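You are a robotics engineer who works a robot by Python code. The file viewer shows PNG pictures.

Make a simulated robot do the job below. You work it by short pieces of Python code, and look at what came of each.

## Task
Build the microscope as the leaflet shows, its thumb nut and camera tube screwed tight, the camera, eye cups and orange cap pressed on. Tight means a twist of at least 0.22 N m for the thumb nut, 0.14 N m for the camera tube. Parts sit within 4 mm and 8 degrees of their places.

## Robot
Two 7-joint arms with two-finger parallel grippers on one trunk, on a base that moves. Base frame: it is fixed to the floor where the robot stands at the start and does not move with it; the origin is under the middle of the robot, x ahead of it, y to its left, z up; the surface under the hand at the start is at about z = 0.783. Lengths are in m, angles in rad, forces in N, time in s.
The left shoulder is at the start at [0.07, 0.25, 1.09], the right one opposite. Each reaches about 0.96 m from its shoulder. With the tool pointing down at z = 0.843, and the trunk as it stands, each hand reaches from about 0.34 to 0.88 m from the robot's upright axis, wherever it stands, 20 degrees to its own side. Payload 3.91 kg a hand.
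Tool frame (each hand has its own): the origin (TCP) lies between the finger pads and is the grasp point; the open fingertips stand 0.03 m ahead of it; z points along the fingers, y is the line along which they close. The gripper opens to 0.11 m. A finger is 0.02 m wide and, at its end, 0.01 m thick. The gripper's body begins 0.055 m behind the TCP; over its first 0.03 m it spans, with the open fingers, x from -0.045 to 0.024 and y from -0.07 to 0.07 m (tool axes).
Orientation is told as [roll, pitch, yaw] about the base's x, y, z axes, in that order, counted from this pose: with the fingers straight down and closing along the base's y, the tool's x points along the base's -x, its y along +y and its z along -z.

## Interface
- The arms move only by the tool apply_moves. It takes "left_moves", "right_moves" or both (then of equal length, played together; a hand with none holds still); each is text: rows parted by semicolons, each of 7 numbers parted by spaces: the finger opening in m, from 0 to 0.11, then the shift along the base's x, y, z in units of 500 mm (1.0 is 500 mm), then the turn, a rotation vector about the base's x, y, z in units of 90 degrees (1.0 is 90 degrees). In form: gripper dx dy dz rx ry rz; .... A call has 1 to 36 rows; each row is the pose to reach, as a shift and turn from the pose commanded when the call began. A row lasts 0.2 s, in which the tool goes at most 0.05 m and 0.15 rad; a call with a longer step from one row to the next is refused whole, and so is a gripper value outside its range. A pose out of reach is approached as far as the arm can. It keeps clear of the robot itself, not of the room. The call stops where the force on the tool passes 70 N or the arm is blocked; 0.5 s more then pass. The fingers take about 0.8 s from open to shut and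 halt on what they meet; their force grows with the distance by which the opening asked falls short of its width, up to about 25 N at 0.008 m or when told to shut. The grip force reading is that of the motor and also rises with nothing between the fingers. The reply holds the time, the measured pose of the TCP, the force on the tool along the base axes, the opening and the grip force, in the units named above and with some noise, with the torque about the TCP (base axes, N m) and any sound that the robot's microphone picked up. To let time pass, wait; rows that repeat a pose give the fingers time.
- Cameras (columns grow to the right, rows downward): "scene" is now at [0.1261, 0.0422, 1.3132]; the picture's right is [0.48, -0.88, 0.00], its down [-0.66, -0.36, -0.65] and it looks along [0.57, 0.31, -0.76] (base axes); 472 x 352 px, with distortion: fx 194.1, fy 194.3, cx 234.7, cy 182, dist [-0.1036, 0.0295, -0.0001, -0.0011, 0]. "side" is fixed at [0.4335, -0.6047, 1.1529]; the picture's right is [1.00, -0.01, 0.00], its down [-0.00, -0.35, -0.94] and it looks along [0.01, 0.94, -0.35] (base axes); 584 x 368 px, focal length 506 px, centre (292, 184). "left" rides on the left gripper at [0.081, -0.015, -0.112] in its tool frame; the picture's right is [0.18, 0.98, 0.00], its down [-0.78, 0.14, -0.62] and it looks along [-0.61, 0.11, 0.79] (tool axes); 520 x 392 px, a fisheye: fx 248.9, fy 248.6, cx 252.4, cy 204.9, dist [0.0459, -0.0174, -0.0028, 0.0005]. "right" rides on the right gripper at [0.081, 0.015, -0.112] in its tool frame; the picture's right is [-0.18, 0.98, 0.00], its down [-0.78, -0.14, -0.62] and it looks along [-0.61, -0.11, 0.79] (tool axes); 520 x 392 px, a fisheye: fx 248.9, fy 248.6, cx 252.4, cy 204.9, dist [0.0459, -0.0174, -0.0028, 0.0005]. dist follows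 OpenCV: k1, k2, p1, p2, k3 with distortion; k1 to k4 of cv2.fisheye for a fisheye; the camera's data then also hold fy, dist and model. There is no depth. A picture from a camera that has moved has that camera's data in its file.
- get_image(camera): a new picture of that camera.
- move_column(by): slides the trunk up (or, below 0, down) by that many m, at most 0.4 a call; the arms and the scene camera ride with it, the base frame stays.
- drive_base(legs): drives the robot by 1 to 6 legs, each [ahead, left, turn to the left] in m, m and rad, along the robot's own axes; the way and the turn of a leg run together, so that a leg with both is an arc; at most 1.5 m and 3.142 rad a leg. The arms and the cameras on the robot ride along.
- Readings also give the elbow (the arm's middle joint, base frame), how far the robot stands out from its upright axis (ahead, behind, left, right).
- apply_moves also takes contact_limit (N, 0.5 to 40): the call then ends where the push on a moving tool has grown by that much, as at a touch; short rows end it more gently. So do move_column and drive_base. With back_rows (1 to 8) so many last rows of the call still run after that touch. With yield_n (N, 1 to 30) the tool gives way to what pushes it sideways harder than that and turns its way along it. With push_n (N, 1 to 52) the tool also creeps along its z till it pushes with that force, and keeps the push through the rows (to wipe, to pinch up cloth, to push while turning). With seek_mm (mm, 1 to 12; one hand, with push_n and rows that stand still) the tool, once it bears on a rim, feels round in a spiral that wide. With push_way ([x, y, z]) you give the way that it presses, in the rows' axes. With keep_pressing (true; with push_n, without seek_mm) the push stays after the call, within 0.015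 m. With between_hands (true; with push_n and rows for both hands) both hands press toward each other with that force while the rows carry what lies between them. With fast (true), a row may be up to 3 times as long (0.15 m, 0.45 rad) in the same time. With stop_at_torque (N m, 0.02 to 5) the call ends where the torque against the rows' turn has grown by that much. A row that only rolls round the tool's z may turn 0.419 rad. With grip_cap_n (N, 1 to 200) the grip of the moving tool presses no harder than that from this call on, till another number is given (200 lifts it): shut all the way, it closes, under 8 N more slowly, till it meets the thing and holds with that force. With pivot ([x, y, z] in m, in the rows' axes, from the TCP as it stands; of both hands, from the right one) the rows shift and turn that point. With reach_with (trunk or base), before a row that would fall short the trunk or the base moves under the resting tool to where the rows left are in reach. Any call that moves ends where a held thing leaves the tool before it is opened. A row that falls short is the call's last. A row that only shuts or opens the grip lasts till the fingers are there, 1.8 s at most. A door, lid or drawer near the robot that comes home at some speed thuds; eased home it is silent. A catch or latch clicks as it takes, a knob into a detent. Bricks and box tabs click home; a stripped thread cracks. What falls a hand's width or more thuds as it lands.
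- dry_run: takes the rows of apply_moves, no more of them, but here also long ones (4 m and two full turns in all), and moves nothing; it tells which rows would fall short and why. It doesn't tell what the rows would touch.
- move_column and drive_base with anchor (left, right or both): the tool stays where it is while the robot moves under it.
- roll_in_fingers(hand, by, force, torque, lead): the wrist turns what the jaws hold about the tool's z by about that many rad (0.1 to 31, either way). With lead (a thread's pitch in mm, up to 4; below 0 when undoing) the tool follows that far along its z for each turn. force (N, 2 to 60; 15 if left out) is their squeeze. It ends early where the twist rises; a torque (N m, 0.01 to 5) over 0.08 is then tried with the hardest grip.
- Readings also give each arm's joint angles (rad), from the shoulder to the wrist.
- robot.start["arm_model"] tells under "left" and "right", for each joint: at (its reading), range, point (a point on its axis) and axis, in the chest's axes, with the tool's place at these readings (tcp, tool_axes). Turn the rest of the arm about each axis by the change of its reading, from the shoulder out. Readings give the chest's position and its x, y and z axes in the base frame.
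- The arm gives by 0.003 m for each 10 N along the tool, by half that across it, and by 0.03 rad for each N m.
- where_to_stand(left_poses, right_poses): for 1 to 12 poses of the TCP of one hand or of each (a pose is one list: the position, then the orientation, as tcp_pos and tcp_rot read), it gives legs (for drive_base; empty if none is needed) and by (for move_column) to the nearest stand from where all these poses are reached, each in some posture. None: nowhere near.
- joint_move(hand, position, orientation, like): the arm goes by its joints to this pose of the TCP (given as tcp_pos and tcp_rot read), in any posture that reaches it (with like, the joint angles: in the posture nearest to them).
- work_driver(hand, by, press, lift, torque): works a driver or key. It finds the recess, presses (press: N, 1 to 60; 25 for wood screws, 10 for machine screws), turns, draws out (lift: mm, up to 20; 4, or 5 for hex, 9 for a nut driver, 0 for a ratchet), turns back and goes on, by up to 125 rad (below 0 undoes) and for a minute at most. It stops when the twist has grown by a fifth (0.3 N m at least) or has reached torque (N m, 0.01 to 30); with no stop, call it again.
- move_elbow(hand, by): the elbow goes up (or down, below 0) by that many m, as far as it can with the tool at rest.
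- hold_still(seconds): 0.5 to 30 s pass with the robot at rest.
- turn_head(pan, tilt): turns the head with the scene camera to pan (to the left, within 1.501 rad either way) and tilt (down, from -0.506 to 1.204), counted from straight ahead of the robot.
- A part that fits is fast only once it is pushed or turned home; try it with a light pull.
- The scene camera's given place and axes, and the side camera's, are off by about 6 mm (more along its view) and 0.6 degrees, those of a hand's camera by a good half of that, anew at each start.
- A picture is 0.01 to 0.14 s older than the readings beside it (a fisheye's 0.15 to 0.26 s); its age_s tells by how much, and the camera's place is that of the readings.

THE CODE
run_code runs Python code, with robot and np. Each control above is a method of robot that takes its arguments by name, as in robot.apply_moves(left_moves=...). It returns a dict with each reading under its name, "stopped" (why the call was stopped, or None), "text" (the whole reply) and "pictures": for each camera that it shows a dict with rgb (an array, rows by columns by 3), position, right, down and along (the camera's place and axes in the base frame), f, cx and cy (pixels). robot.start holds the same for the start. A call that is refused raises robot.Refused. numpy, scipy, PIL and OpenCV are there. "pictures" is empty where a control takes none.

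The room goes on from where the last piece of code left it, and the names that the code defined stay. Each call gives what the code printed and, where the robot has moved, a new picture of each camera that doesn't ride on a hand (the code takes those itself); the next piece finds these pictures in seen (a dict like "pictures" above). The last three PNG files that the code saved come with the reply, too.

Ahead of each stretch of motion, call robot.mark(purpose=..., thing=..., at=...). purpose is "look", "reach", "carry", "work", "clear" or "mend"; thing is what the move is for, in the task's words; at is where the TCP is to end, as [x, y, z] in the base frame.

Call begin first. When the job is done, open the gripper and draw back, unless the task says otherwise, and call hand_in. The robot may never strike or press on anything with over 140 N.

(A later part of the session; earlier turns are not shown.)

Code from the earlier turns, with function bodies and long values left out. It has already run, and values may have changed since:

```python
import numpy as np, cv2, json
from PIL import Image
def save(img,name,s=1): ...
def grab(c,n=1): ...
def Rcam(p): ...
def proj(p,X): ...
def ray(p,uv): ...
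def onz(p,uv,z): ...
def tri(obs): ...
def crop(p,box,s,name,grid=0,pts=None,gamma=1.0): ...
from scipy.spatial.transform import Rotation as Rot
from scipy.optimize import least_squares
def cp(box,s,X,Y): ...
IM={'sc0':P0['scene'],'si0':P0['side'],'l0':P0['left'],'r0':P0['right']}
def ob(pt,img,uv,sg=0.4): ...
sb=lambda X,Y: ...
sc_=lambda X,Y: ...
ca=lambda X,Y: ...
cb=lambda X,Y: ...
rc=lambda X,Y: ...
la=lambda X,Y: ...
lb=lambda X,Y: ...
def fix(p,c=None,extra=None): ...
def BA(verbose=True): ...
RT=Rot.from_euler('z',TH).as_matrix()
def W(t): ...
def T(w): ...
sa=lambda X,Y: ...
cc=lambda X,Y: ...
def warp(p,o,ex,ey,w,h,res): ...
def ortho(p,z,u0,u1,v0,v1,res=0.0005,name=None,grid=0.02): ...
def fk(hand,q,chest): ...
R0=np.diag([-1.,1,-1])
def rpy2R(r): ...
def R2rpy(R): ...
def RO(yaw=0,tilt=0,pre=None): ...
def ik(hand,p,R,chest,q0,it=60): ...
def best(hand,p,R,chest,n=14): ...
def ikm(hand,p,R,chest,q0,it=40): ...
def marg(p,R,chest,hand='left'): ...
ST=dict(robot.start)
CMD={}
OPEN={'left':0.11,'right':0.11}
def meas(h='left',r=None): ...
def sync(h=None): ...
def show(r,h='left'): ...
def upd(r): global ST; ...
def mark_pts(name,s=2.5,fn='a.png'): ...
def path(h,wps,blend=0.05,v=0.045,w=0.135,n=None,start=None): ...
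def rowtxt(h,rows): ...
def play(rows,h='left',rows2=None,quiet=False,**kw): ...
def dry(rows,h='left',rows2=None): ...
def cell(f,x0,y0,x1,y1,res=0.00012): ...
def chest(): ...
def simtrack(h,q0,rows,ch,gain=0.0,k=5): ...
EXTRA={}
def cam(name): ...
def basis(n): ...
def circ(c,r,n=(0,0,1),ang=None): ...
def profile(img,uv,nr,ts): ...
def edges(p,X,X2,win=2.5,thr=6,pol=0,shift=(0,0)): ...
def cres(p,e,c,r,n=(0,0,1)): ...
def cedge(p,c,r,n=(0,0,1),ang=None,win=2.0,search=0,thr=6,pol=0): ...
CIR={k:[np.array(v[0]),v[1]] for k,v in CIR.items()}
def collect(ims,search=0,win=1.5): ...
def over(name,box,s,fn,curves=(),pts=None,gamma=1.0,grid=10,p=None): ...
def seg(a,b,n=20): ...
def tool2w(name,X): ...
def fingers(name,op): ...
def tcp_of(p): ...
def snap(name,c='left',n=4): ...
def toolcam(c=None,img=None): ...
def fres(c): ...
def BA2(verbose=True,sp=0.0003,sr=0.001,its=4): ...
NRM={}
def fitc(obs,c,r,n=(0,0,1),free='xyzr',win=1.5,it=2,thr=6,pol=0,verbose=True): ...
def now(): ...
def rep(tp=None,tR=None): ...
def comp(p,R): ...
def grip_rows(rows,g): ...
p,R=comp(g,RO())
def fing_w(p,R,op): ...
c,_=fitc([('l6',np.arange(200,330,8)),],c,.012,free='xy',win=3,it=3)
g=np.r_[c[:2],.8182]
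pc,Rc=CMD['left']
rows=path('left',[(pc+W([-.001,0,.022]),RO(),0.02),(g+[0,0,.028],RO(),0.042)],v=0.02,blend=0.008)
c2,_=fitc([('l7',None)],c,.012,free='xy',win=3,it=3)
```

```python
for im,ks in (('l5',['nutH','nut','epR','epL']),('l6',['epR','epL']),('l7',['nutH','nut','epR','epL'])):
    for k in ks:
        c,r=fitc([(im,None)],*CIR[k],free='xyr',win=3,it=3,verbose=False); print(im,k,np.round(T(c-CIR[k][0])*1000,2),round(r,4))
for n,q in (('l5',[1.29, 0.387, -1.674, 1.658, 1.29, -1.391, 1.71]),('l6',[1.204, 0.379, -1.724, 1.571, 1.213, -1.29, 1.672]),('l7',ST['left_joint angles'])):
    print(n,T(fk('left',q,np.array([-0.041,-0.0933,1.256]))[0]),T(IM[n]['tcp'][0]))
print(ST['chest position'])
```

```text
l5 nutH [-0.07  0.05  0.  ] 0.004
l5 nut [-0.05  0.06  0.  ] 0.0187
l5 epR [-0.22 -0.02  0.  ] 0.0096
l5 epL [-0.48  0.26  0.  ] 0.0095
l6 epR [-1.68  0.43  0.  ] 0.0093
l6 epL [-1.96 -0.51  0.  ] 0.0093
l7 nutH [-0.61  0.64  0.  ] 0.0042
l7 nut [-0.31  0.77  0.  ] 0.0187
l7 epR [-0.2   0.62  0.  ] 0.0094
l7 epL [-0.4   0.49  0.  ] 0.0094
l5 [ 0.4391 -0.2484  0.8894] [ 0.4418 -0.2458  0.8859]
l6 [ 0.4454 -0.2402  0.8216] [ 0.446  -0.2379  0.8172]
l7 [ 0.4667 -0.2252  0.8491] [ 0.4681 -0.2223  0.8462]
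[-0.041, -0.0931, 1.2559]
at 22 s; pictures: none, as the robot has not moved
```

```python
OFF=np.array([2.3,2.4,-3.5])*1e-3
def fkT(): return T(fk('left',ST['left_joint angles'],chest())[0])
g=W([.4713,-.2246,.8182])
robot.mark(purpose='reach',thing='orange cap',at=g.tolist())
r=play(path('left',[(g,RO(),0.036)],v=0.012)); rep(); snap('l8'); print('fk',fkT()+OFF)
def reg(name,ks,free=(0,1),win=3,verbose=True,angs={},sp=0.001,sr=0.001):
    """register one picture on known circles: small pose shift with priors"""
    x=EXTRA.get(name,np.zeros(6)).copy()
    for it in range(3):
        p=fix(IM[name],None,x)
        E=[cedge(p,*CIR[k],NRM.get(k,(0,0,1)),angs.get(k),win if it==0 else 1.3,thr=4) for k in ks]
        def f(y):
            p=fix(IM[name],None,y[:6]*.001)
            return np.concatenate([cres(p,e,CIR[k][0],CIR[k][1]+y[6+i]*.001,NRM.get(k,(0,0,1)))/0.3*min(1,(10/len(e))**.5) for i,(k,e) in enumerate(zip(ks,E)) if len(e)>3]+[y[:3]*.001/sp,y[3:6]*.001/sr,y[6:]/0.3])
        s=least_squares(f,np.r_[x*1000,np.zeros(len(ks))],loss='soft_l1'); x=s.x[:6]*.001
    EXTRA[name]=x
    p,R=IM[name]['tcp']; dR=Rot.from_rotvec(x[3:]).as_matrix(); cp_=np.array(IM[name]['position'])
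    IM[name]['tcpr']=(cp_+x[:3]+dR@(p-cp_),dR@R)
    if verbose: print('reg',name,np.round(T(x[:3])*1000,2),np.round(T(x[3:])*1000,2),'tcp',T(IM[name]['tcpr'][0]),[len(e) for e in E])
    return IM[name]['tcpr']
def intool(name,X):
    p,R=IM[name].get('tcpr',IM[name]['tcp']); return (np.array(X)-p)@R
reg('l8',['epL','epR'])
c2,_=fitc([('l8',None)],np.r_[g[:2],.7991],.012,free='xy',win=3,it=3); print(intool('l8',c2))
over('l8',(180,110,340,230),8,'a.png',[circ(c2,.012),circ(c2-[0,0,.014],.012)],gamma=.8);
```

```text
t=23.6 stop: None | T [ 0.4711 -0.2231  0.8181] rot [ 0.11  0.06 -0.04] F [-0.2  0.5  0.4] M [-0.   -0.01 -0.01] open 0.0364 grip 0.0
   q [1.208, 0.412, -1.717, 1.541, 1.232, -1.279, 1.604] elbow [0.4618 0.1309 1.1232]
    left joints allow a turn about the tool's z of: [4.538, -2.269]
   err mm [-0.2  1.5 -0.1] deg [ 0.11  0.06 -0.04]
now T [ 0.4712 -0.224   0.8187] rot [ 0.15  0.1  -0.04] | vs cmd mm [-0.1  0.6  0.5] deg [ 0.15  0.1  -0.04]
fk [ 0.4723 -0.2237  0.8185]
reg l8 [ 0.53  0.62 -1.54] [-0.17 -0.1  -0.6 ] tcp [ 0.4717 -0.2235  0.8172] [45, 45]
fit [ 0.4706 -0.2241  0.7991] r 0.0120 n [45] med 0.47
[ 0.0012 -0.0007  0.0181]
at 24 s; pictures: scene, side, a.png
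```

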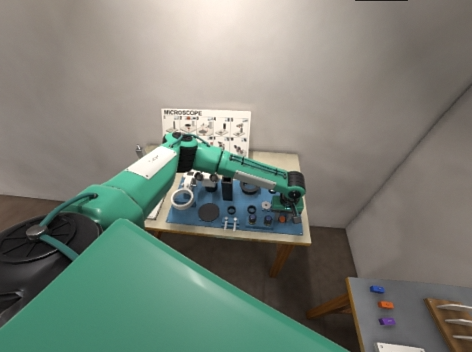

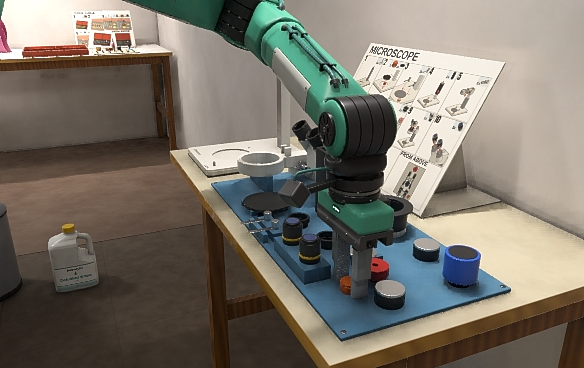

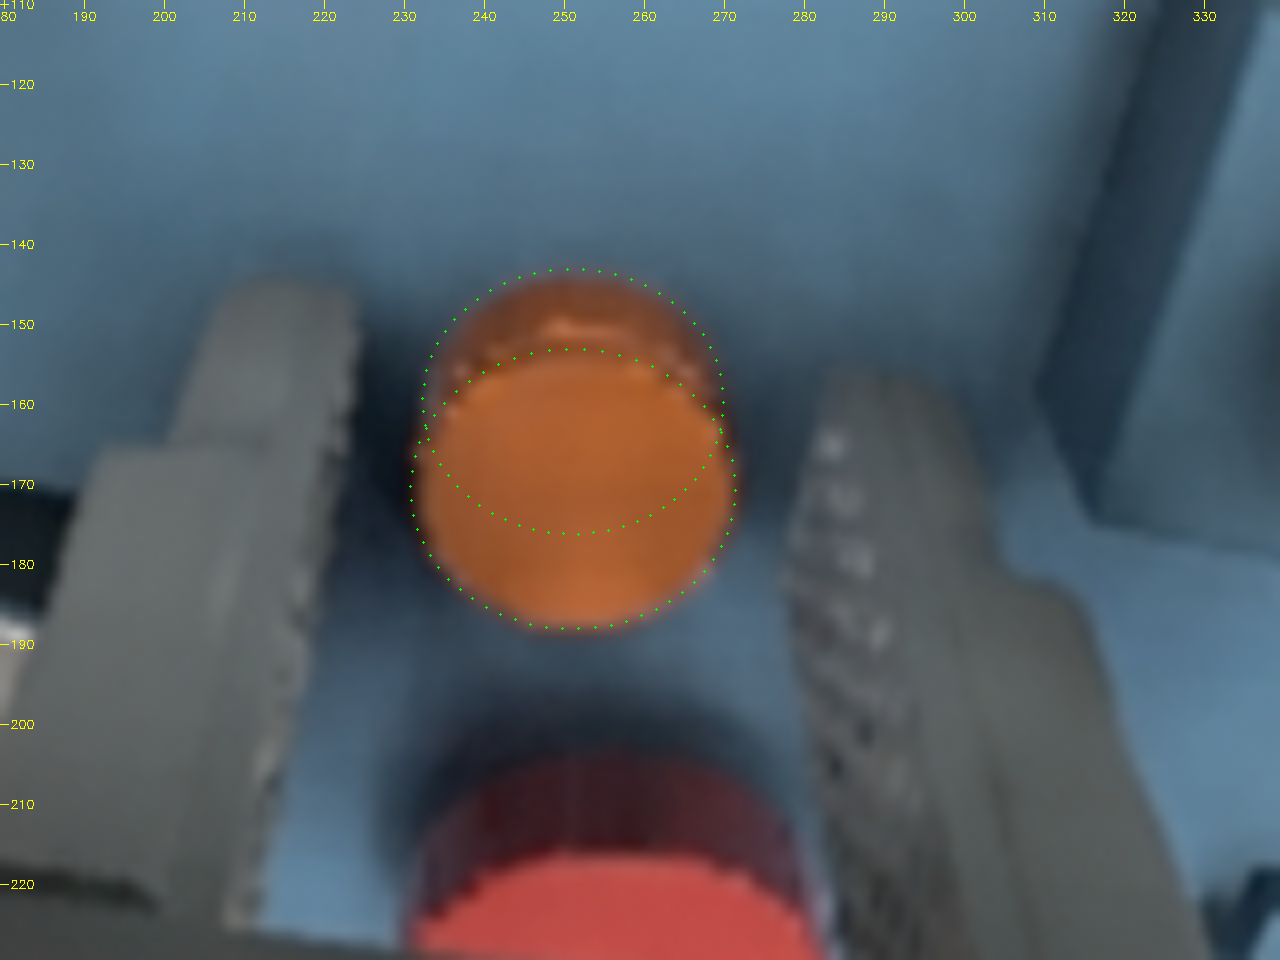

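```python
def grip(*gs,**kw):
    p,R=CMD['left']; return play([(p,R,g) for g in gs],**kw)
r=grip(0.028,0.0205); snap('l9')
over('l9',(180,110,340,230),8,'a.png',[circ(c2,.012)],gamma=.8);
```

```text
t=24.6 stop: None | T [ 0.4709 -0.2236  0.8184] rot [0.46 0.29 0.08] F [-0.6 -0.7 -0.2] M [-0.04 -0.02 -0.02] open 0.0237 grip 8.0
   q [1.208, 0.408, -1.716, 1.539, 1.234, -1.283, 1.602] elbow [0.4602 0.13   1.1225]
    left_mean force: [-0.06, 0.04, 0.2] / right_mean force: [0.08, 0.05, -0.08] / left joints allow a turn about the tool's z of: [4.538, -2.269]
   err mm [-0.4  1.   0.2] deg [0.46 0.29 0.07]
at 25 s; pictures: scene, side, a.png
```

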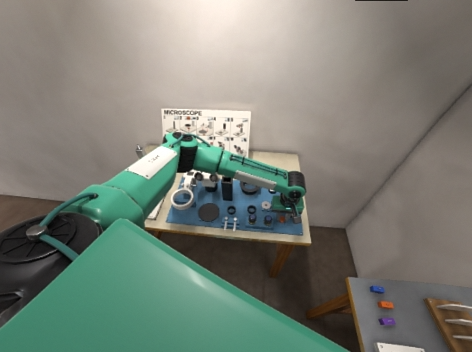

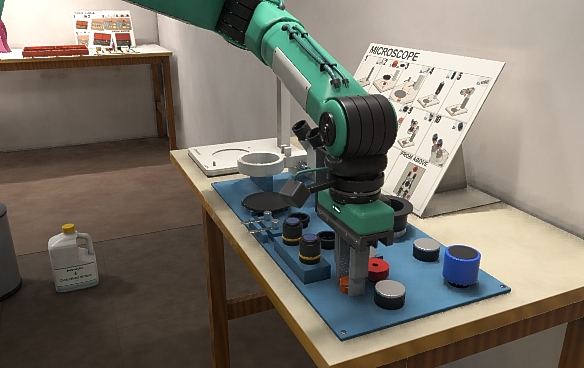

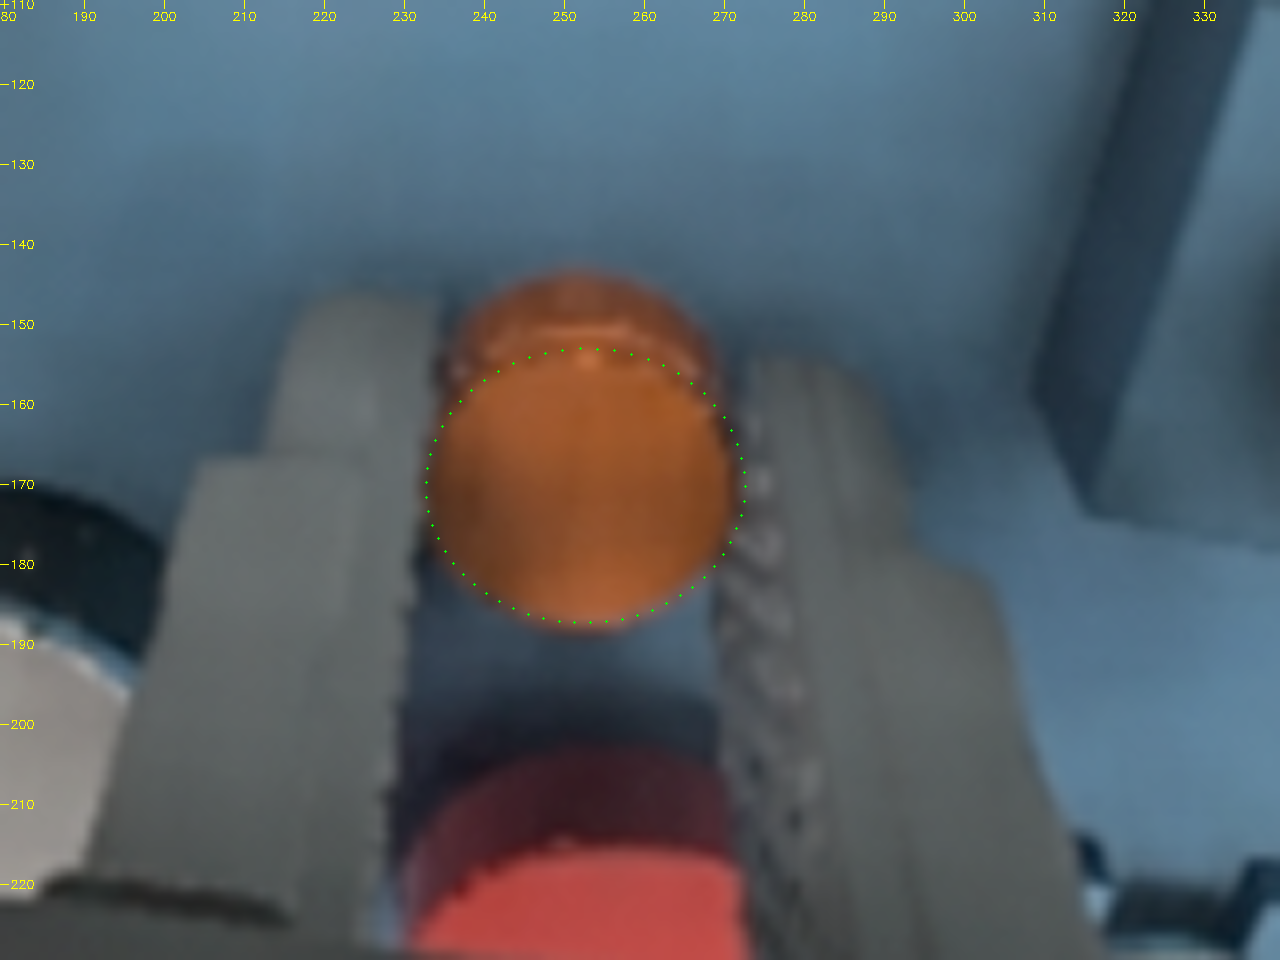

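```python
r=grip(0.015); snap('l10')
over('l10',(180,110,340,230),8,'a.png',[circ(c2,.012)],gamma=.8);
```

```text
t=25.2 stop: None | T [ 0.4706 -0.2249  0.8196] rot [0.   0.11 0.02] F [0.4 0.5 0.5] M [-0.    0.02 -0.03] open 0.0231 grip 23.6
   q [1.208, 0.41, -1.716, 1.541, 1.234, -1.281, 1.604] elbow [0.4588 0.1279 1.1231]
    left_mean force: [-0.33, -0.23, 0.12] / right_mean force: [-0.28, 0.03, -0.11] / left joints allow a turn about the tool's z of: [4.538, -2.269]
   err mm [-0.7 -0.3  1.4] deg [-0.    0.11  0.02]
at 25 s; pictures: scene, side, a.png
```

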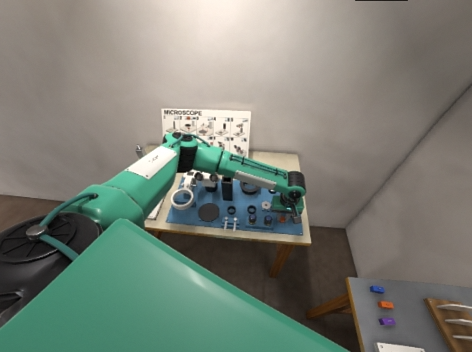

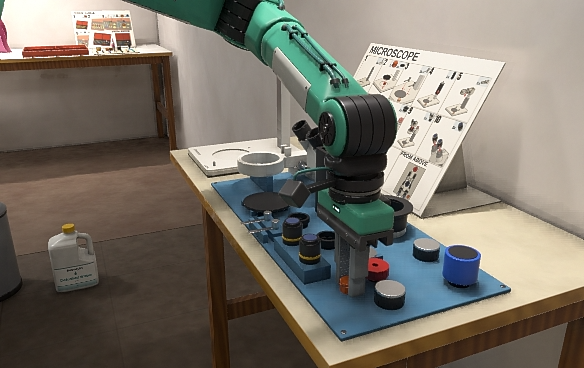

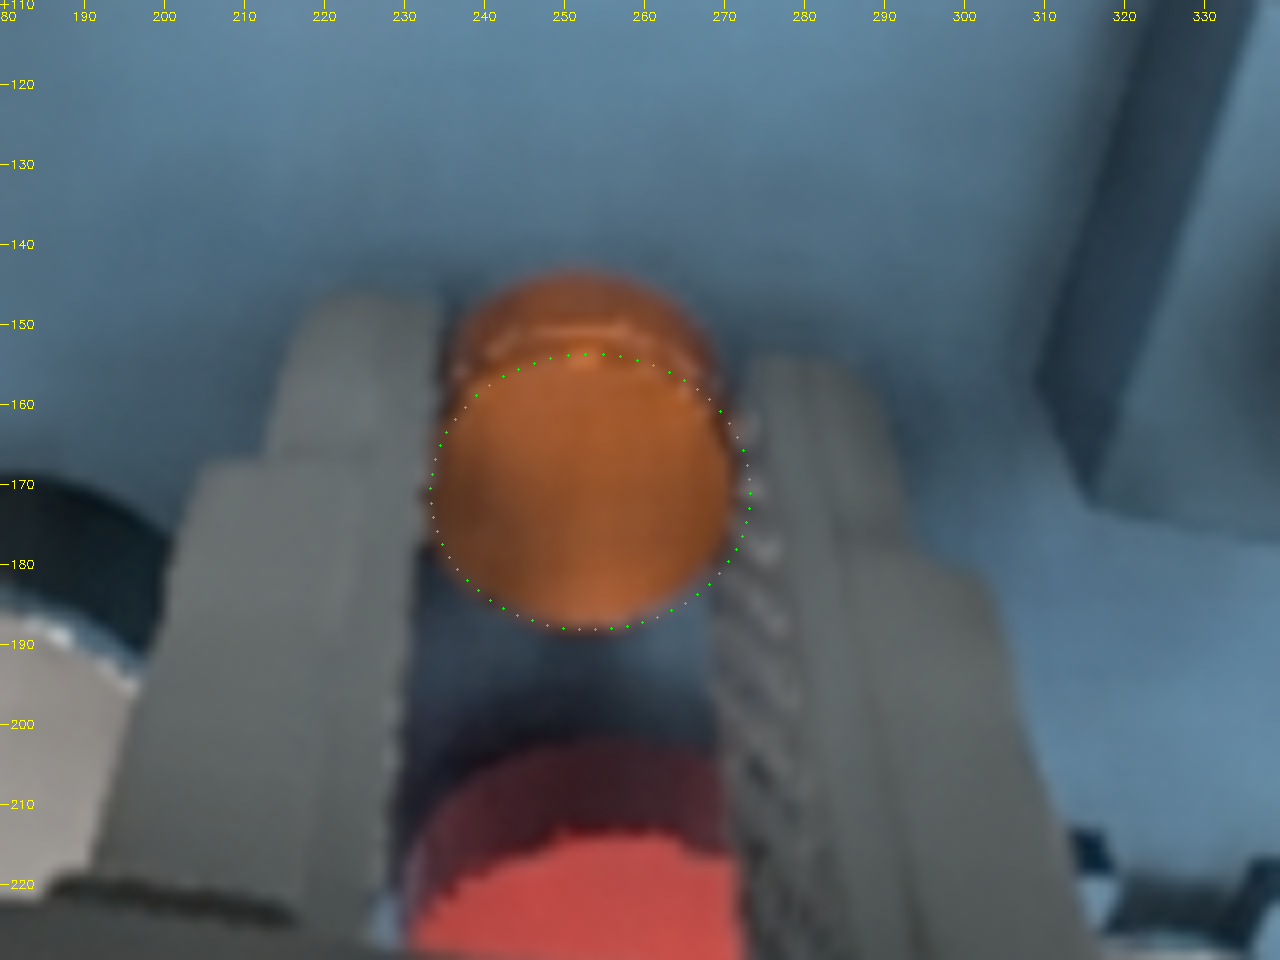

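```python
def tcam(name): return toolcam(None,IM[name])
def fit_tool(name,c,r,ang=None,free='xy',n=(0,0,-1),**k):
    """fit a circle in tool coordinates (camera fixed in the tool); angles: 0 = away from camera"""
    R=RO(); p=dict(tcam(name)); p['position']=R@p['position']
    for kk in('right','down','along'): p[kk]=R@p[kk]
    c2,r2=fitc([(p,ang)],R@np.array(c),r,R@np.array(n,float),free,verbose=False,**k)
    print('tool',np.round(c2@R*1000,2),'r %.2f'%(r2*1000)); return c2@R,r2
capT,_=fit_tool('l10',[.001,0,.019],.012,np.r_[-50:51:6,130:231:6],'xyr',win=2)
pin=W([.440,.3205,.806])
pre=np.r_[pin[:2],0.88]
robot.mark(purpose='carry',thing='orange cap',at=np.r_[pin[:2],0.83].tolist())
rows=path('left',[(W([.468,-.224,.905]),RO()),(W([.445,.20,.915]),RO()),(pre,RO())],blend=[0.035,0.08])
d=dry(rows)
r=play(rows); rep(); snap('l11')
over('l11',(130,60,520,270),3.8,'a.png',[circ(*CIR[k]) for k in ['recess','holeL','holeR','ringI','ringO']]+[circ(pin,.003),circ(pin-[0,0,.01],.003)],gamma=1.3);
```

```text
tool [ 0.65 -0.   19.  ] r 11.83
16 rows: every row is in reach
t=29.6 stop: None | T [0.4408 0.3211 0.8818] rot [ 0.    0.11 -0.04] F [-0.3 -0.1  0.3] M [-0.   -0.01 -0.02] open 0.0228 grip 23.4
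   q [1.213, 1.738, -1.803, 2.028, 1.346, -1.023, 0.745] elbow [0.197  0.5218 1.2682]
    left joints allow a turn about the tool's z of: [3.665, -2.269]
   err mm [0.8 0.6 1.8] deg [ 0.    0.11 -0.04]
now T [0.4417 0.3223 0.882 ] rot [-0.07  0.22 -0.03] | vs cmd mm [1.7 1.8 2. ] deg [-0.07  0.22 -0.03]
at 30 s; pictures: scene, side, a.png
```

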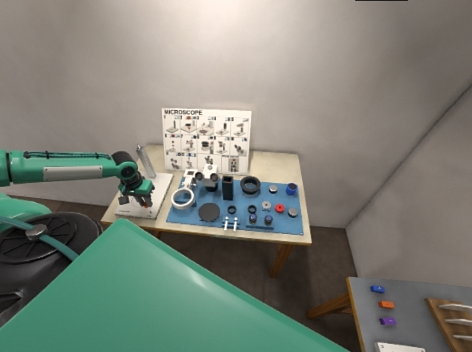

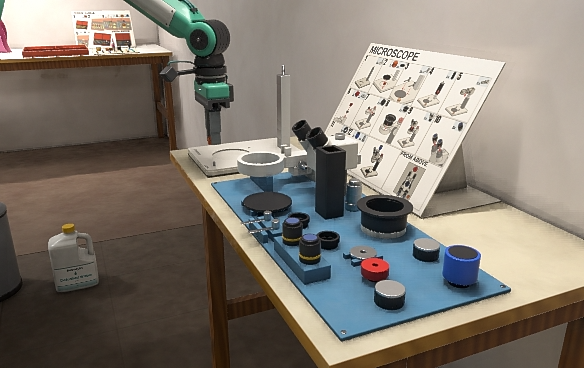

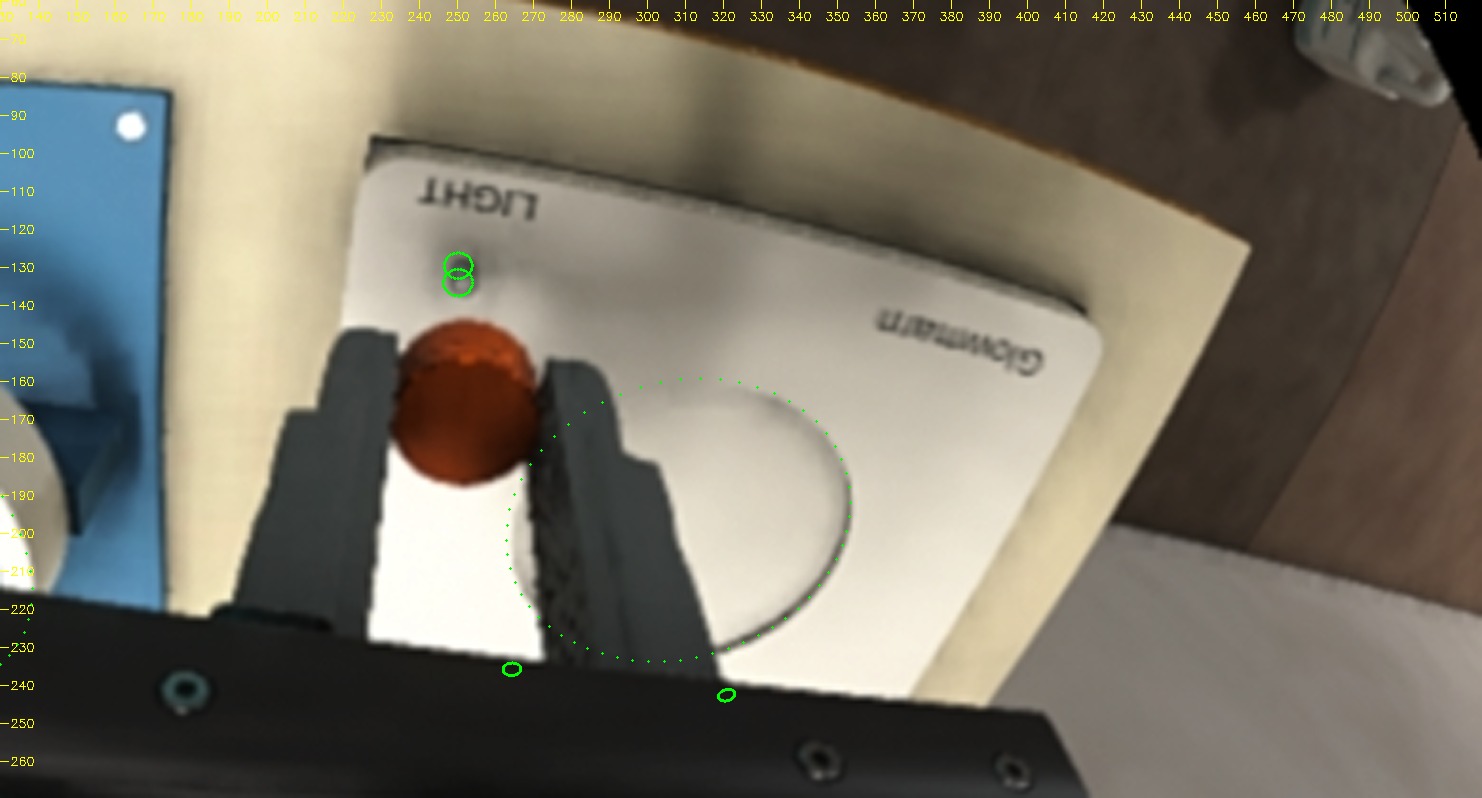

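```python
snap('l11',n=16)
def enh(name,box,s,fn,curves=(),p=None,grid=5):
    p=dict(p or cam(name)); im=p['rgb'].astype(float); sub=im[box[1]:box[3],box[0]:box[2]]; lo,hi=np.percentile(sub,[0.2,99.8])
    p['rgb']=np.clip((im-lo)/(hi-lo)*255,0,255).astype(np.uint8); return over(name,box,s,fn,curves,p=p,grid=grid)
a=enh('l11',(238,120,264,142),28,None); b=enh('l11',(238,120,264,142),28,None,[circ(pin,.003,ang=np.arange(0,360,15)),circ(pin-[0,0,.01],.003,ang=np.arange(0,360,15))])
Image.fromarray(np.hstack([a,b])).save('a.png')
capT,_=fit_tool('l11',[.001,0,.019],.012,np.r_[-50:51:6,130:231:6],'xyr',win=2)
fitc([('l11',np.r_[20:200:5])],*CIR['recess'],free='xyr',thr=2)
print(fkT()+OFF)
```

```text
tool [ 0.84 -0.18 19.  ] r 11.62
fit [0.5024 0.3923 0.7962] r 0.0454 n [33] med 0.10
[0.4419 0.3232 0.8817]
at 30 s; pictures: a.png
```

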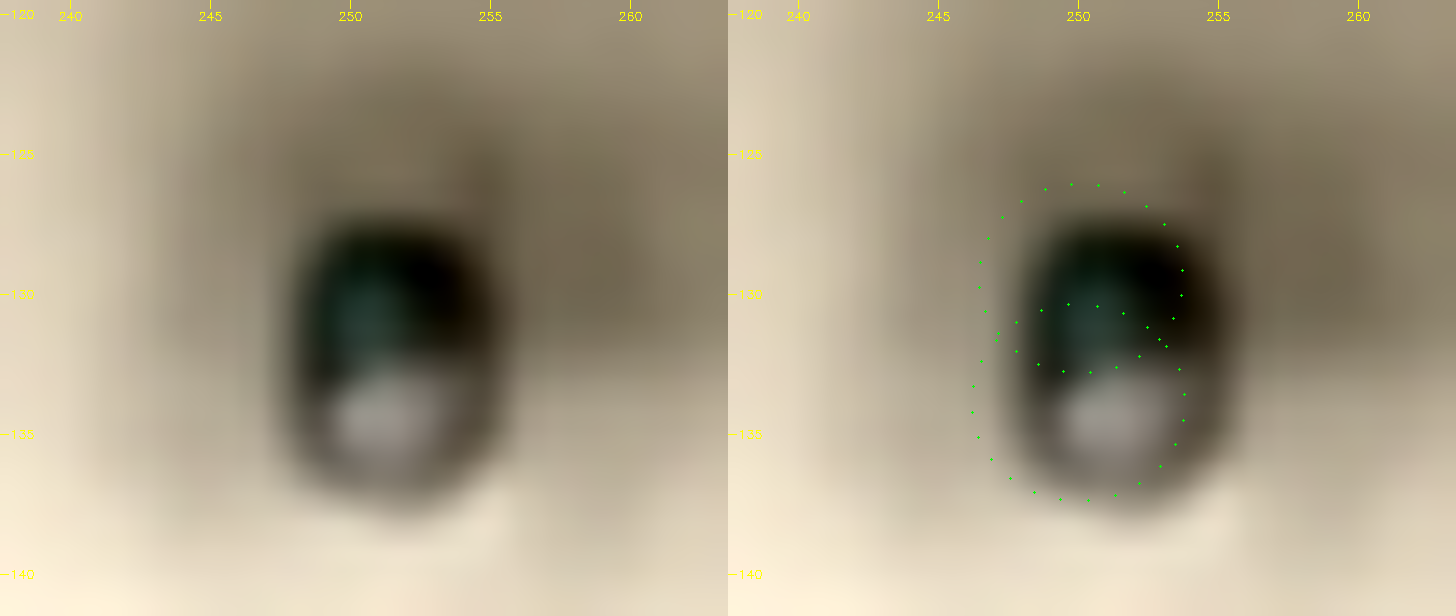

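```python
def patchshift(ref,new,c,z,half=(0.012,0.02),res=0.0002,srch=0.005,hp=0.003):
    """apparent shift (table frame) of a flat patch in picture new relative to picture ref"""
    def o(n,m):
        im=ortho(cam(n),z,c[0]-half[0]-m,c[0]+half[0]+m,c[1]-half[1]-m,c[1]+half[1]+m,res,None,0).astype(np.float32).mean(2)
        im=np.log(im+10); return cv2.GaussianBlur(im,(0,0),2)-cv2.GaussianBlur(im,(0,0),hp/res)
    A=o(ref,srch); B=o(new,srch); k=int(round(srch/res)); A=A[k:-k,k:-k]
    m=cv2.matchTemplate(B,A,cv2.TM_CCOEFF_NORMED); iy,ix=np.unravel_index(m.argmax(),m.shape)
    return np.round(np.array([-(iy-k),-(ix-k)])*res*1000,2),round(float(m.max()),2)
pinW=W([.4407,.3217,.806]); PIN=pinW
pc,Rc=CMD['left']
r=play(path('left',[(pc+W([-.0001,-.0005,-.039]),RO())],v=0.015)); rep(); snap('l12',n=8); print(fkT()+OFF)
for c,h in (((.419,.326),(.006,.016)),((.4255,.44),(.007,.026)),((.414,.298),(.008,.008)),((.42,.2425),(.008,.008))):
    print(c,patchshift('l11','l12',c,.796 if c[1]>.28 else .786,h))
ortho(cam('l11'),.796,.39,.56,.22,.5,.0003,'a.png'); ortho(cam('l12'),.796,.39,.56,.22,.5,.0003,'b.png');
```

```text
t=30.8 stop: None | T [0.4394 0.3201 0.8408] rot [ 0.    0.11 -0.04] F [-0.5  0.3 -0.9] M [-0.03  0.    0.01] open 0.0228 grip 23.3
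   q [1.155, 1.676, -1.854, 1.976, 1.3, -0.922, 0.784] elbow [0.2186 0.5131 1.2609]
    left joints allow a turn about the tool's z of: [3.665, -2.094]
   err mm [-0.5  0.1 -0.2] deg [ 0.    0.11 -0.04]
now T [0.4404 0.3214 0.8413] rot [-0.08  0.21  0.  ] | vs cmd mm [0.5 1.4 0.3] deg [-0.08  0.21  0.  ]
[0.4395 0.323  0.8414]
(0.419, 0.326) (array([-1.6,  0. ]), 0.91)
(0.4255, 0.44) (array([-1.4, -2. ]), 0.97)
(0.414, 0.298) (array([-2. ,  0.2]), 0.91)
(0.42, 0.2425) (array([-1.2,  1.2]), 0.96)
at 31 s; pictures: scene, side, a.png, b.png
```

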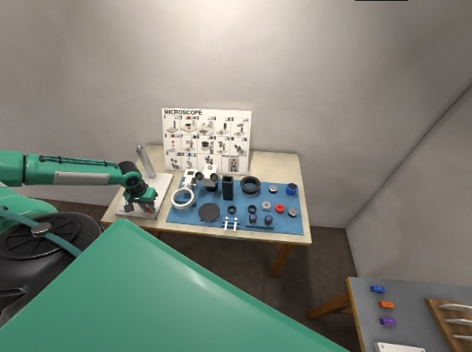

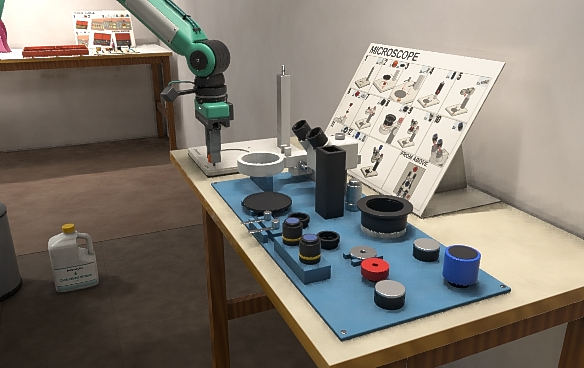

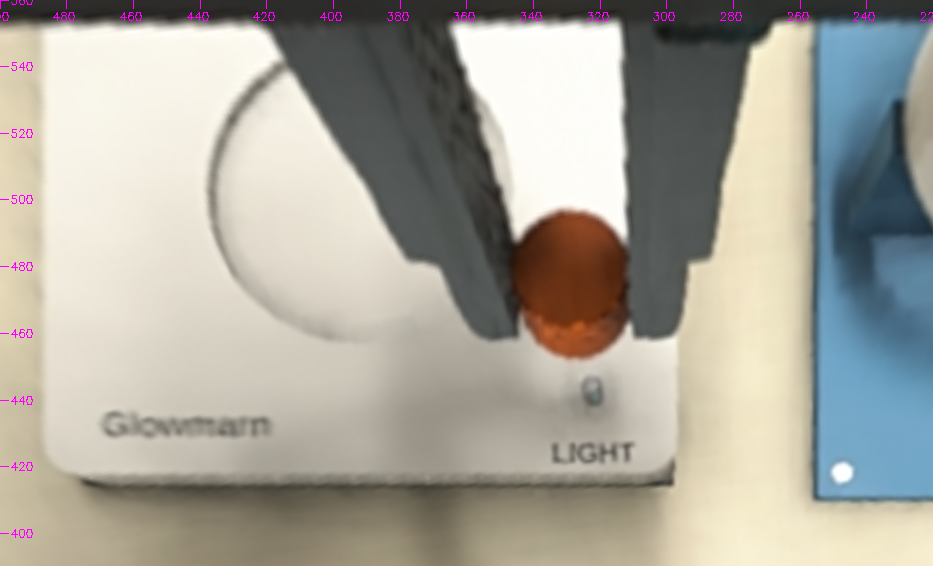

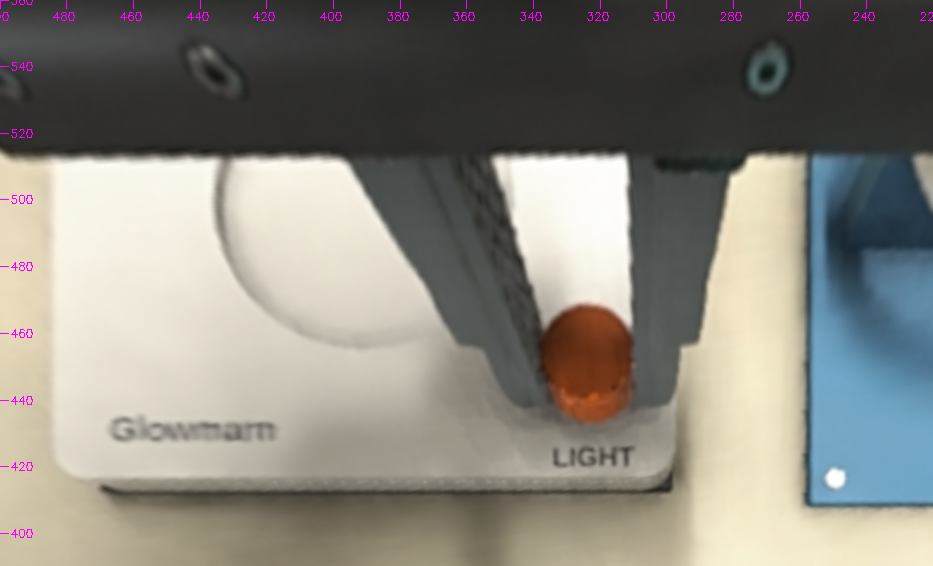

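```python
r=upd(robot.hold_still(seconds=0.5)); show(r); rep(); snap('l13',n=8); print(fkT()+OFF)
for c,h in (((.423,.322),(.005,.014)),((.432,.444),(.007,.026)),((.418,.2475),(.008,.008))):
    print(c,patchshift('l11','l13',c,.796 if c[1]>.28 else .786,h),patchshift('l12','l13',c,.796 if c[1]>.28 else .786,h))
for n in('l11','l12','l13'): fitc([(n,np.r_[75:185:5])],*CIR['recess'],free='xy',thr=2)
```

```text
t=31.3 stop: None | T [0.4395 0.3201 0.8411] rot [ 0.    0.11 -0.04] F [ 0.1 -0.7 -0.3] M [-0.04  0.01  0.01] open 0.0228 grip 23.4
   q [1.155, 1.676, -1.854, 1.977, 1.3, -0.922, 0.784] elbow [0.2186 0.5131 1.2609]
    left_mean force: [0.21, 0.06, -0.15] / right_mean force: [0.2, 0.14, -0.13]
now T [0.4406 0.3214 0.8416] rot [-0.09  0.21  0.01] | vs cmd mm [0.7 1.4 0.6] deg [-0.09  0.21  0.01]
[0.4392 0.3226 0.8415]
(0.423, 0.322) (array([0.4, 0.4]), 0.96) (array([1.6, 0.2]), 0.97)
(0.432, 0.444) (array([ 0.4, -0.2]), 0.97) (array([1.8, 1.8]), 0.98)
(0.418, 0.2475) (array([0.2, 1. ]), 0.95) (array([ 1.4, -0.6]), 0.97)
fit [0.503  0.3916 0.7962] r 0.0462 n [22] med 0.11
fit [0.5011 0.3899 0.7962] r 0.0462 n [22] med 0.22
fit [0.5032 0.3914 0.7962] r 0.0462 n [21] med 0.17
at 31 s; pictures: scene, side
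```

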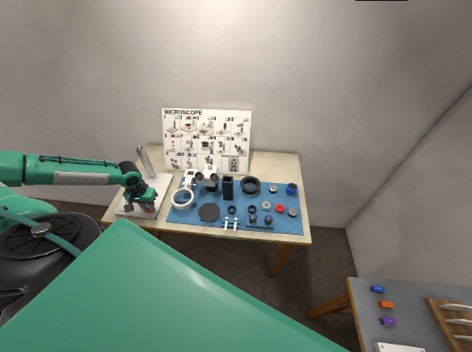

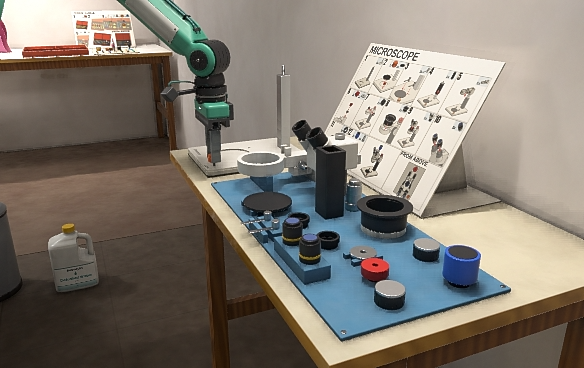

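```python
def lin(d,n,g=None,start=None):
    p,R=start or CMD['left']; g=OPEN['left'] if g is None else g
    return [(p+np.array(d)*(i+1)/n,R,g) for i in range(n)]
robot.mark(purpose='work',thing='orange cap',at=W([.442,.322,.829]).tolist())
rows=lin(W([.0014,.0008,0]),1); rows+=lin([0,0,-.016],8,start=rows[-1][:2])
r=play(rows,contact_limit=6); rep(); print(r['text'].split('\n')[0:2]); snap('l14')
over('l14',(180,110,340,230),8,'a.png',gamma=.9);
```

```text
t=32.6 stop: stopped in row 4 (left hand): the force on the tool changed by as much as was asked; the commanded pose now lies on the row's line, as far along as the tool got | T [0.4413 0.3201 0.8408] rot [ 0.    0.11 -0.04] F [-0.4  0.4 -0.2] M [0.03 0.01 0.03] open 0.0228 grip 24.1
   q [1.154, 1.67, -1.85, 1.969, 1.306, -0.92, 0.78] elbow [0.2224 0.5115 1.2586]
    left joints allow a turn about the tool's z of: [3.665, -2.094] / stopped in row 4 (left hand): the force on the tool changed by as much as was asked; the commanded pose now lies on the row's line, as far along as the tool got
   err mm [ 0.  -0.7 15.8] deg [ 0.    0.11 -0.04]
now T [0.443  0.3207 0.8401] rot [-0.05  0.17  0.11] | vs cmd mm [ 1.7  0.6 -0.7] deg [-0.05  0.06  0.15]
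['time: 32.6', 'left_tcp_pos: [0.282, 0.4666, 0.8408]']
at 33 s; pictures: scene, side, a.png
```

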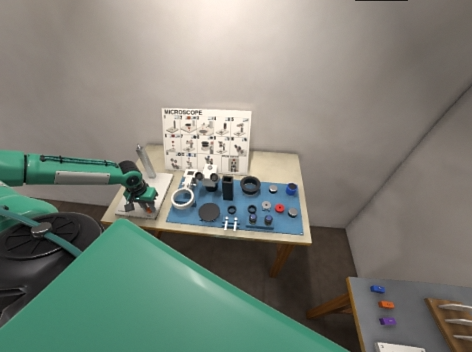

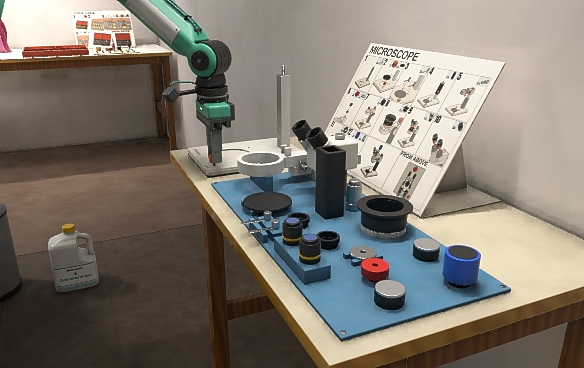

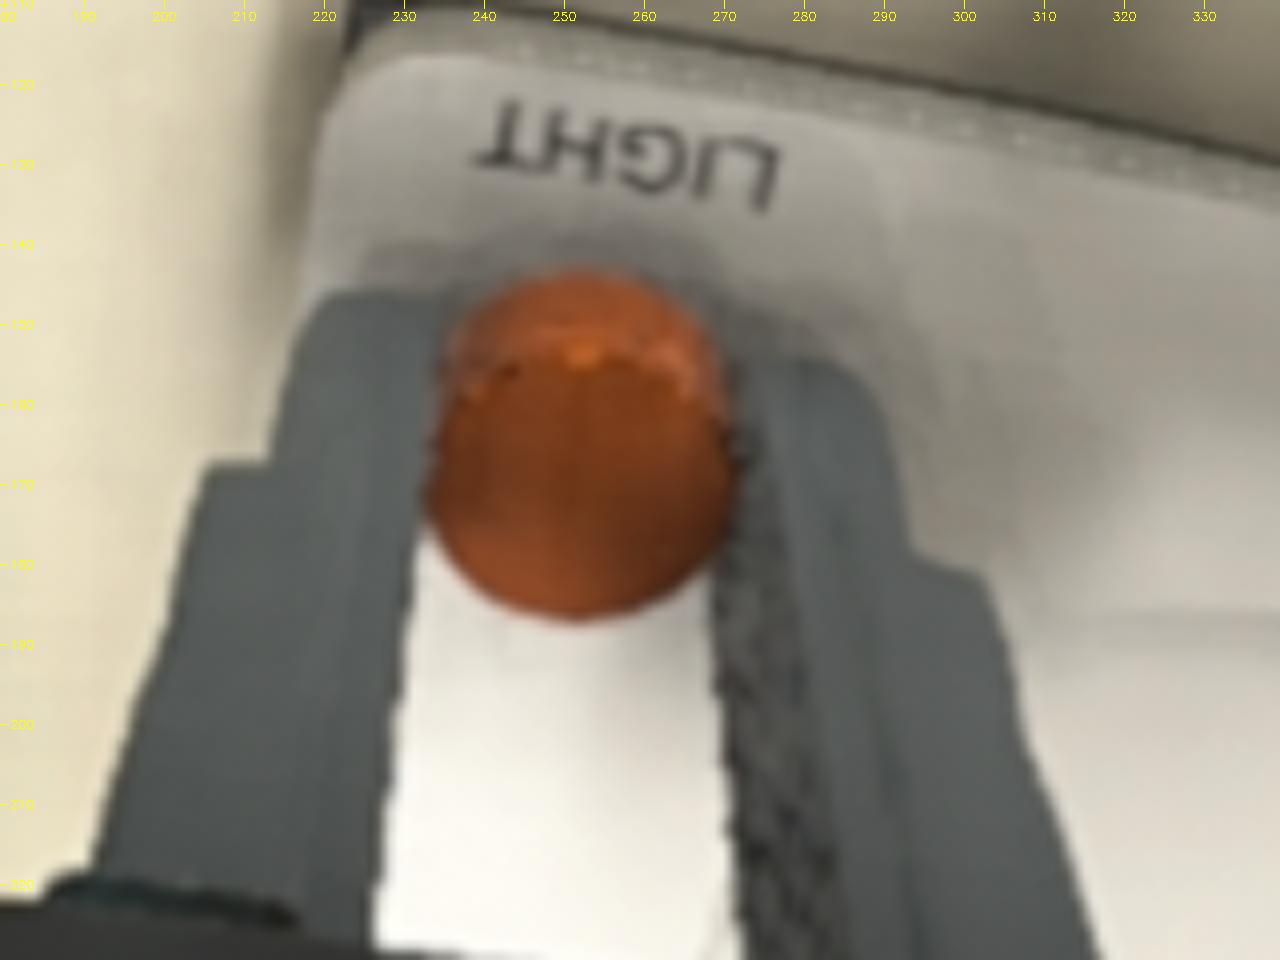

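```python
for c,h in (((.423,.322),(.005,.014)),((.432,.444),(.007,.026)),((.418,.2475),(.008,.008))):
    print(c,patchshift('l13','l14',c,.796 if c[1]>.28 else .786,h))
print(fkT()+OFF); capT,_=fit_tool('l14',[.001,0,.019],.012,np.r_[-50:51:6,130:231:6],'xyr',win=2)
print(ST['chest position'],ST['chest axes'])
```

```text
(0.423, 0.322) (array([-0.2, -0.8]), 0.98)
(0.432, 0.444) (array([-0.4, -1. ]), 0.99)
(0.418, 0.2475) (array([ 0. , -0.6]), 0.98)
[0.4426 0.3217 0.8411]
tool [ 0.93 -0.13 19.  ] r 11.74
[-0.0431, -0.0913, 1.2568] [[1.0, -0.0001, -0.0021], [0.0001, 1.0, -0.0004], [0.0021, 0.0004, 1.0]]
at 33 s; pictures: none, as the robot has not moved
```

```python
p,R=CMD['left']
r=play([(p,R,OPEN['left'])]*3,push_n=18,seek_mm=3); rep(); snap('l15'); print(fkT()+OFF)
capT,_=fit_tool('l15',[.001,0,.019],.012,np.r_[-50:51:6,130:231:6],'xyr',win=2)
over('l15',(180,110,340,230),8,'a.png',gamma=.9);
```

```text
t=35.8 stop: stopped in row 3 (left hand): it sank and bears again, or is held from two sides; the commanded pose is now the measured one | T [0.4414 0.3213 0.8301] rot [ 0.52  0.63 -0.15] F [-1.  -1.5  2.5] M [-0.05  0.04 -0.03] open 0.0228 grip 23.6
   q [1.131, 1.649, -1.855, 1.95, 1.293, -0.906, 0.791] elbow [0.228  0.5071 1.2586]
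    left_mean force: [-1.62, 0.88, 7.38] / right_mean force: [-0.05, -0.07, -0.1] / left joints allow a turn about the tool's z of: [3.665, -2.094] / the left tool went since the first touch: [-0.0012, 0.0003, -0.0107] / heard: snap / stopped in row 3 (left hand): it sank and bears again, or is held from two sides; the commanded pose is now the measured one
   err mm [  0.1   1.2 -10.7] deg [ 0.52  0.51 -0.12]
now T [0.4419 0.322  0.8293] rot [ 0.44  0.62 -0.14] | vs cmd mm [ 0.5  0.8 -0.8] deg [-0.08 -0.01  0.02]
[0.4411 0.3233 0.8297]
tool [ 1.48 -0.07 19.  ] r 12.78
at 36 s; pictures: scene, side, a.png
```

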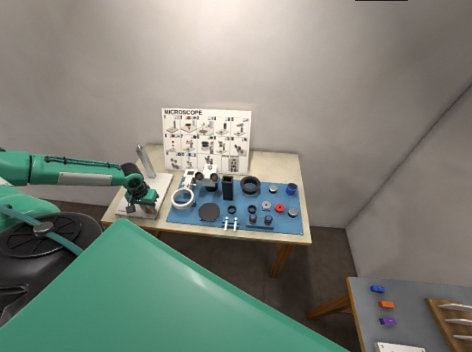

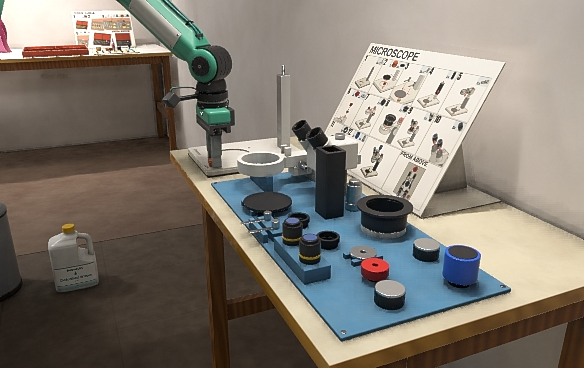

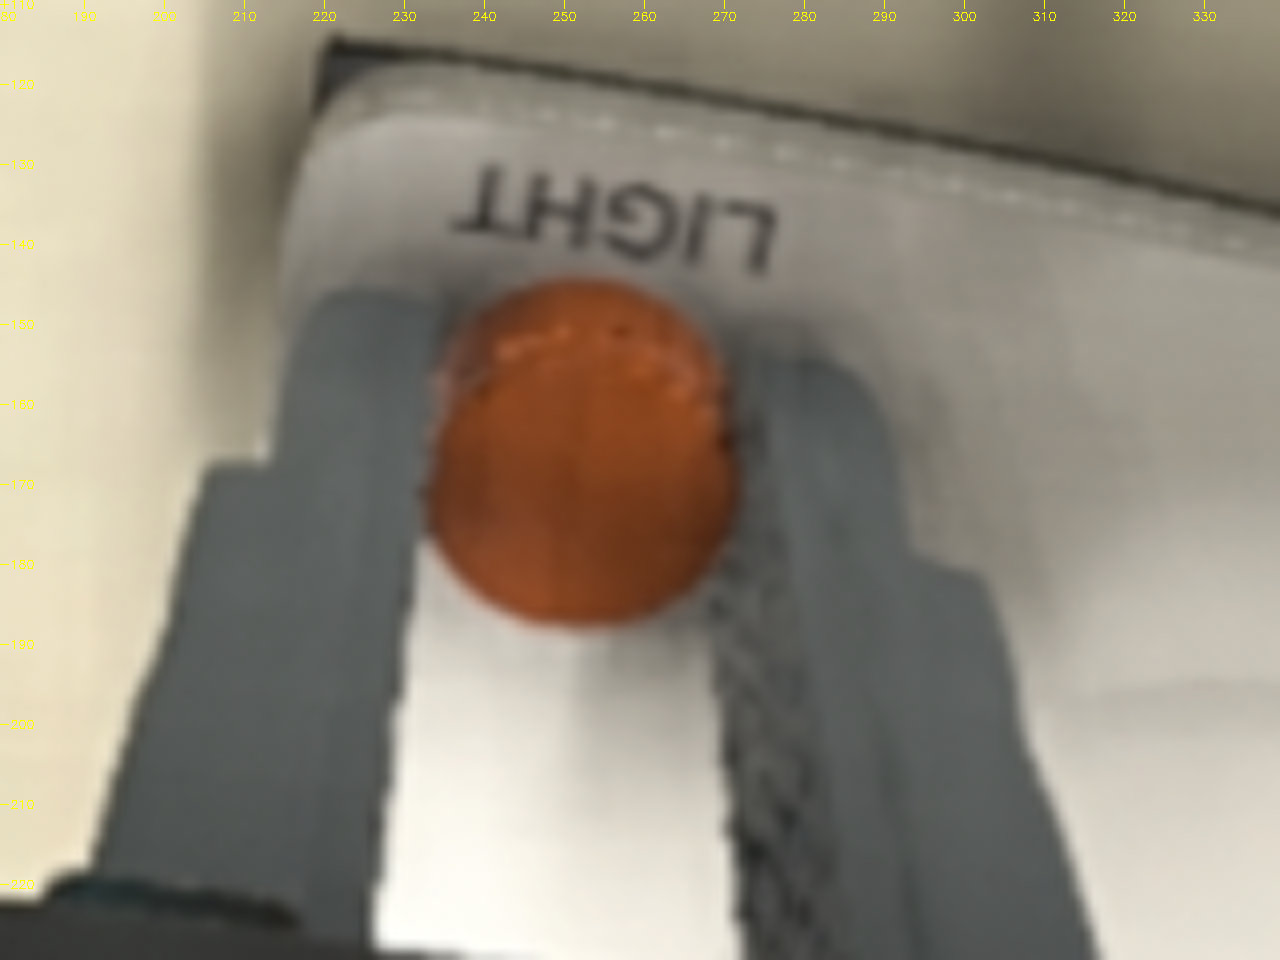

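```python
rows=lin([0,0,.0016],2); rows+=[rows[-1]]*2
r=play(rows); rep()
```

```text
t=36.6 stop: None | T [0.4414 0.3212 0.8301] rot [ 0.57  0.52 -0.15] F [ 0.  -0.2 -3.7] M [-0.01  0.   -0.01] open 0.0228 grip 24.0
   q [1.131, 1.649, -1.854, 1.953, 1.29, -0.906, 0.794] elbow [0.228  0.5071 1.2586]
    left_mean force: [0.22, -0.37, -2.73] / right_mean force: [-0.17, 0.01, 0.61] / left joints allow a turn about the tool's z of: [3.665, -2.094]
   err mm [-0.  -0.1 -1.6] deg [ 0.06 -0.11 -0.  ]
now T [0.4418 0.322  0.8292] rot [ 0.45  0.57 -0.11] | vs cmd mm [ 0.4  0.8 -2.5] deg [-0.07 -0.06  0.04]
at 37 s; pictures: scene, side
```

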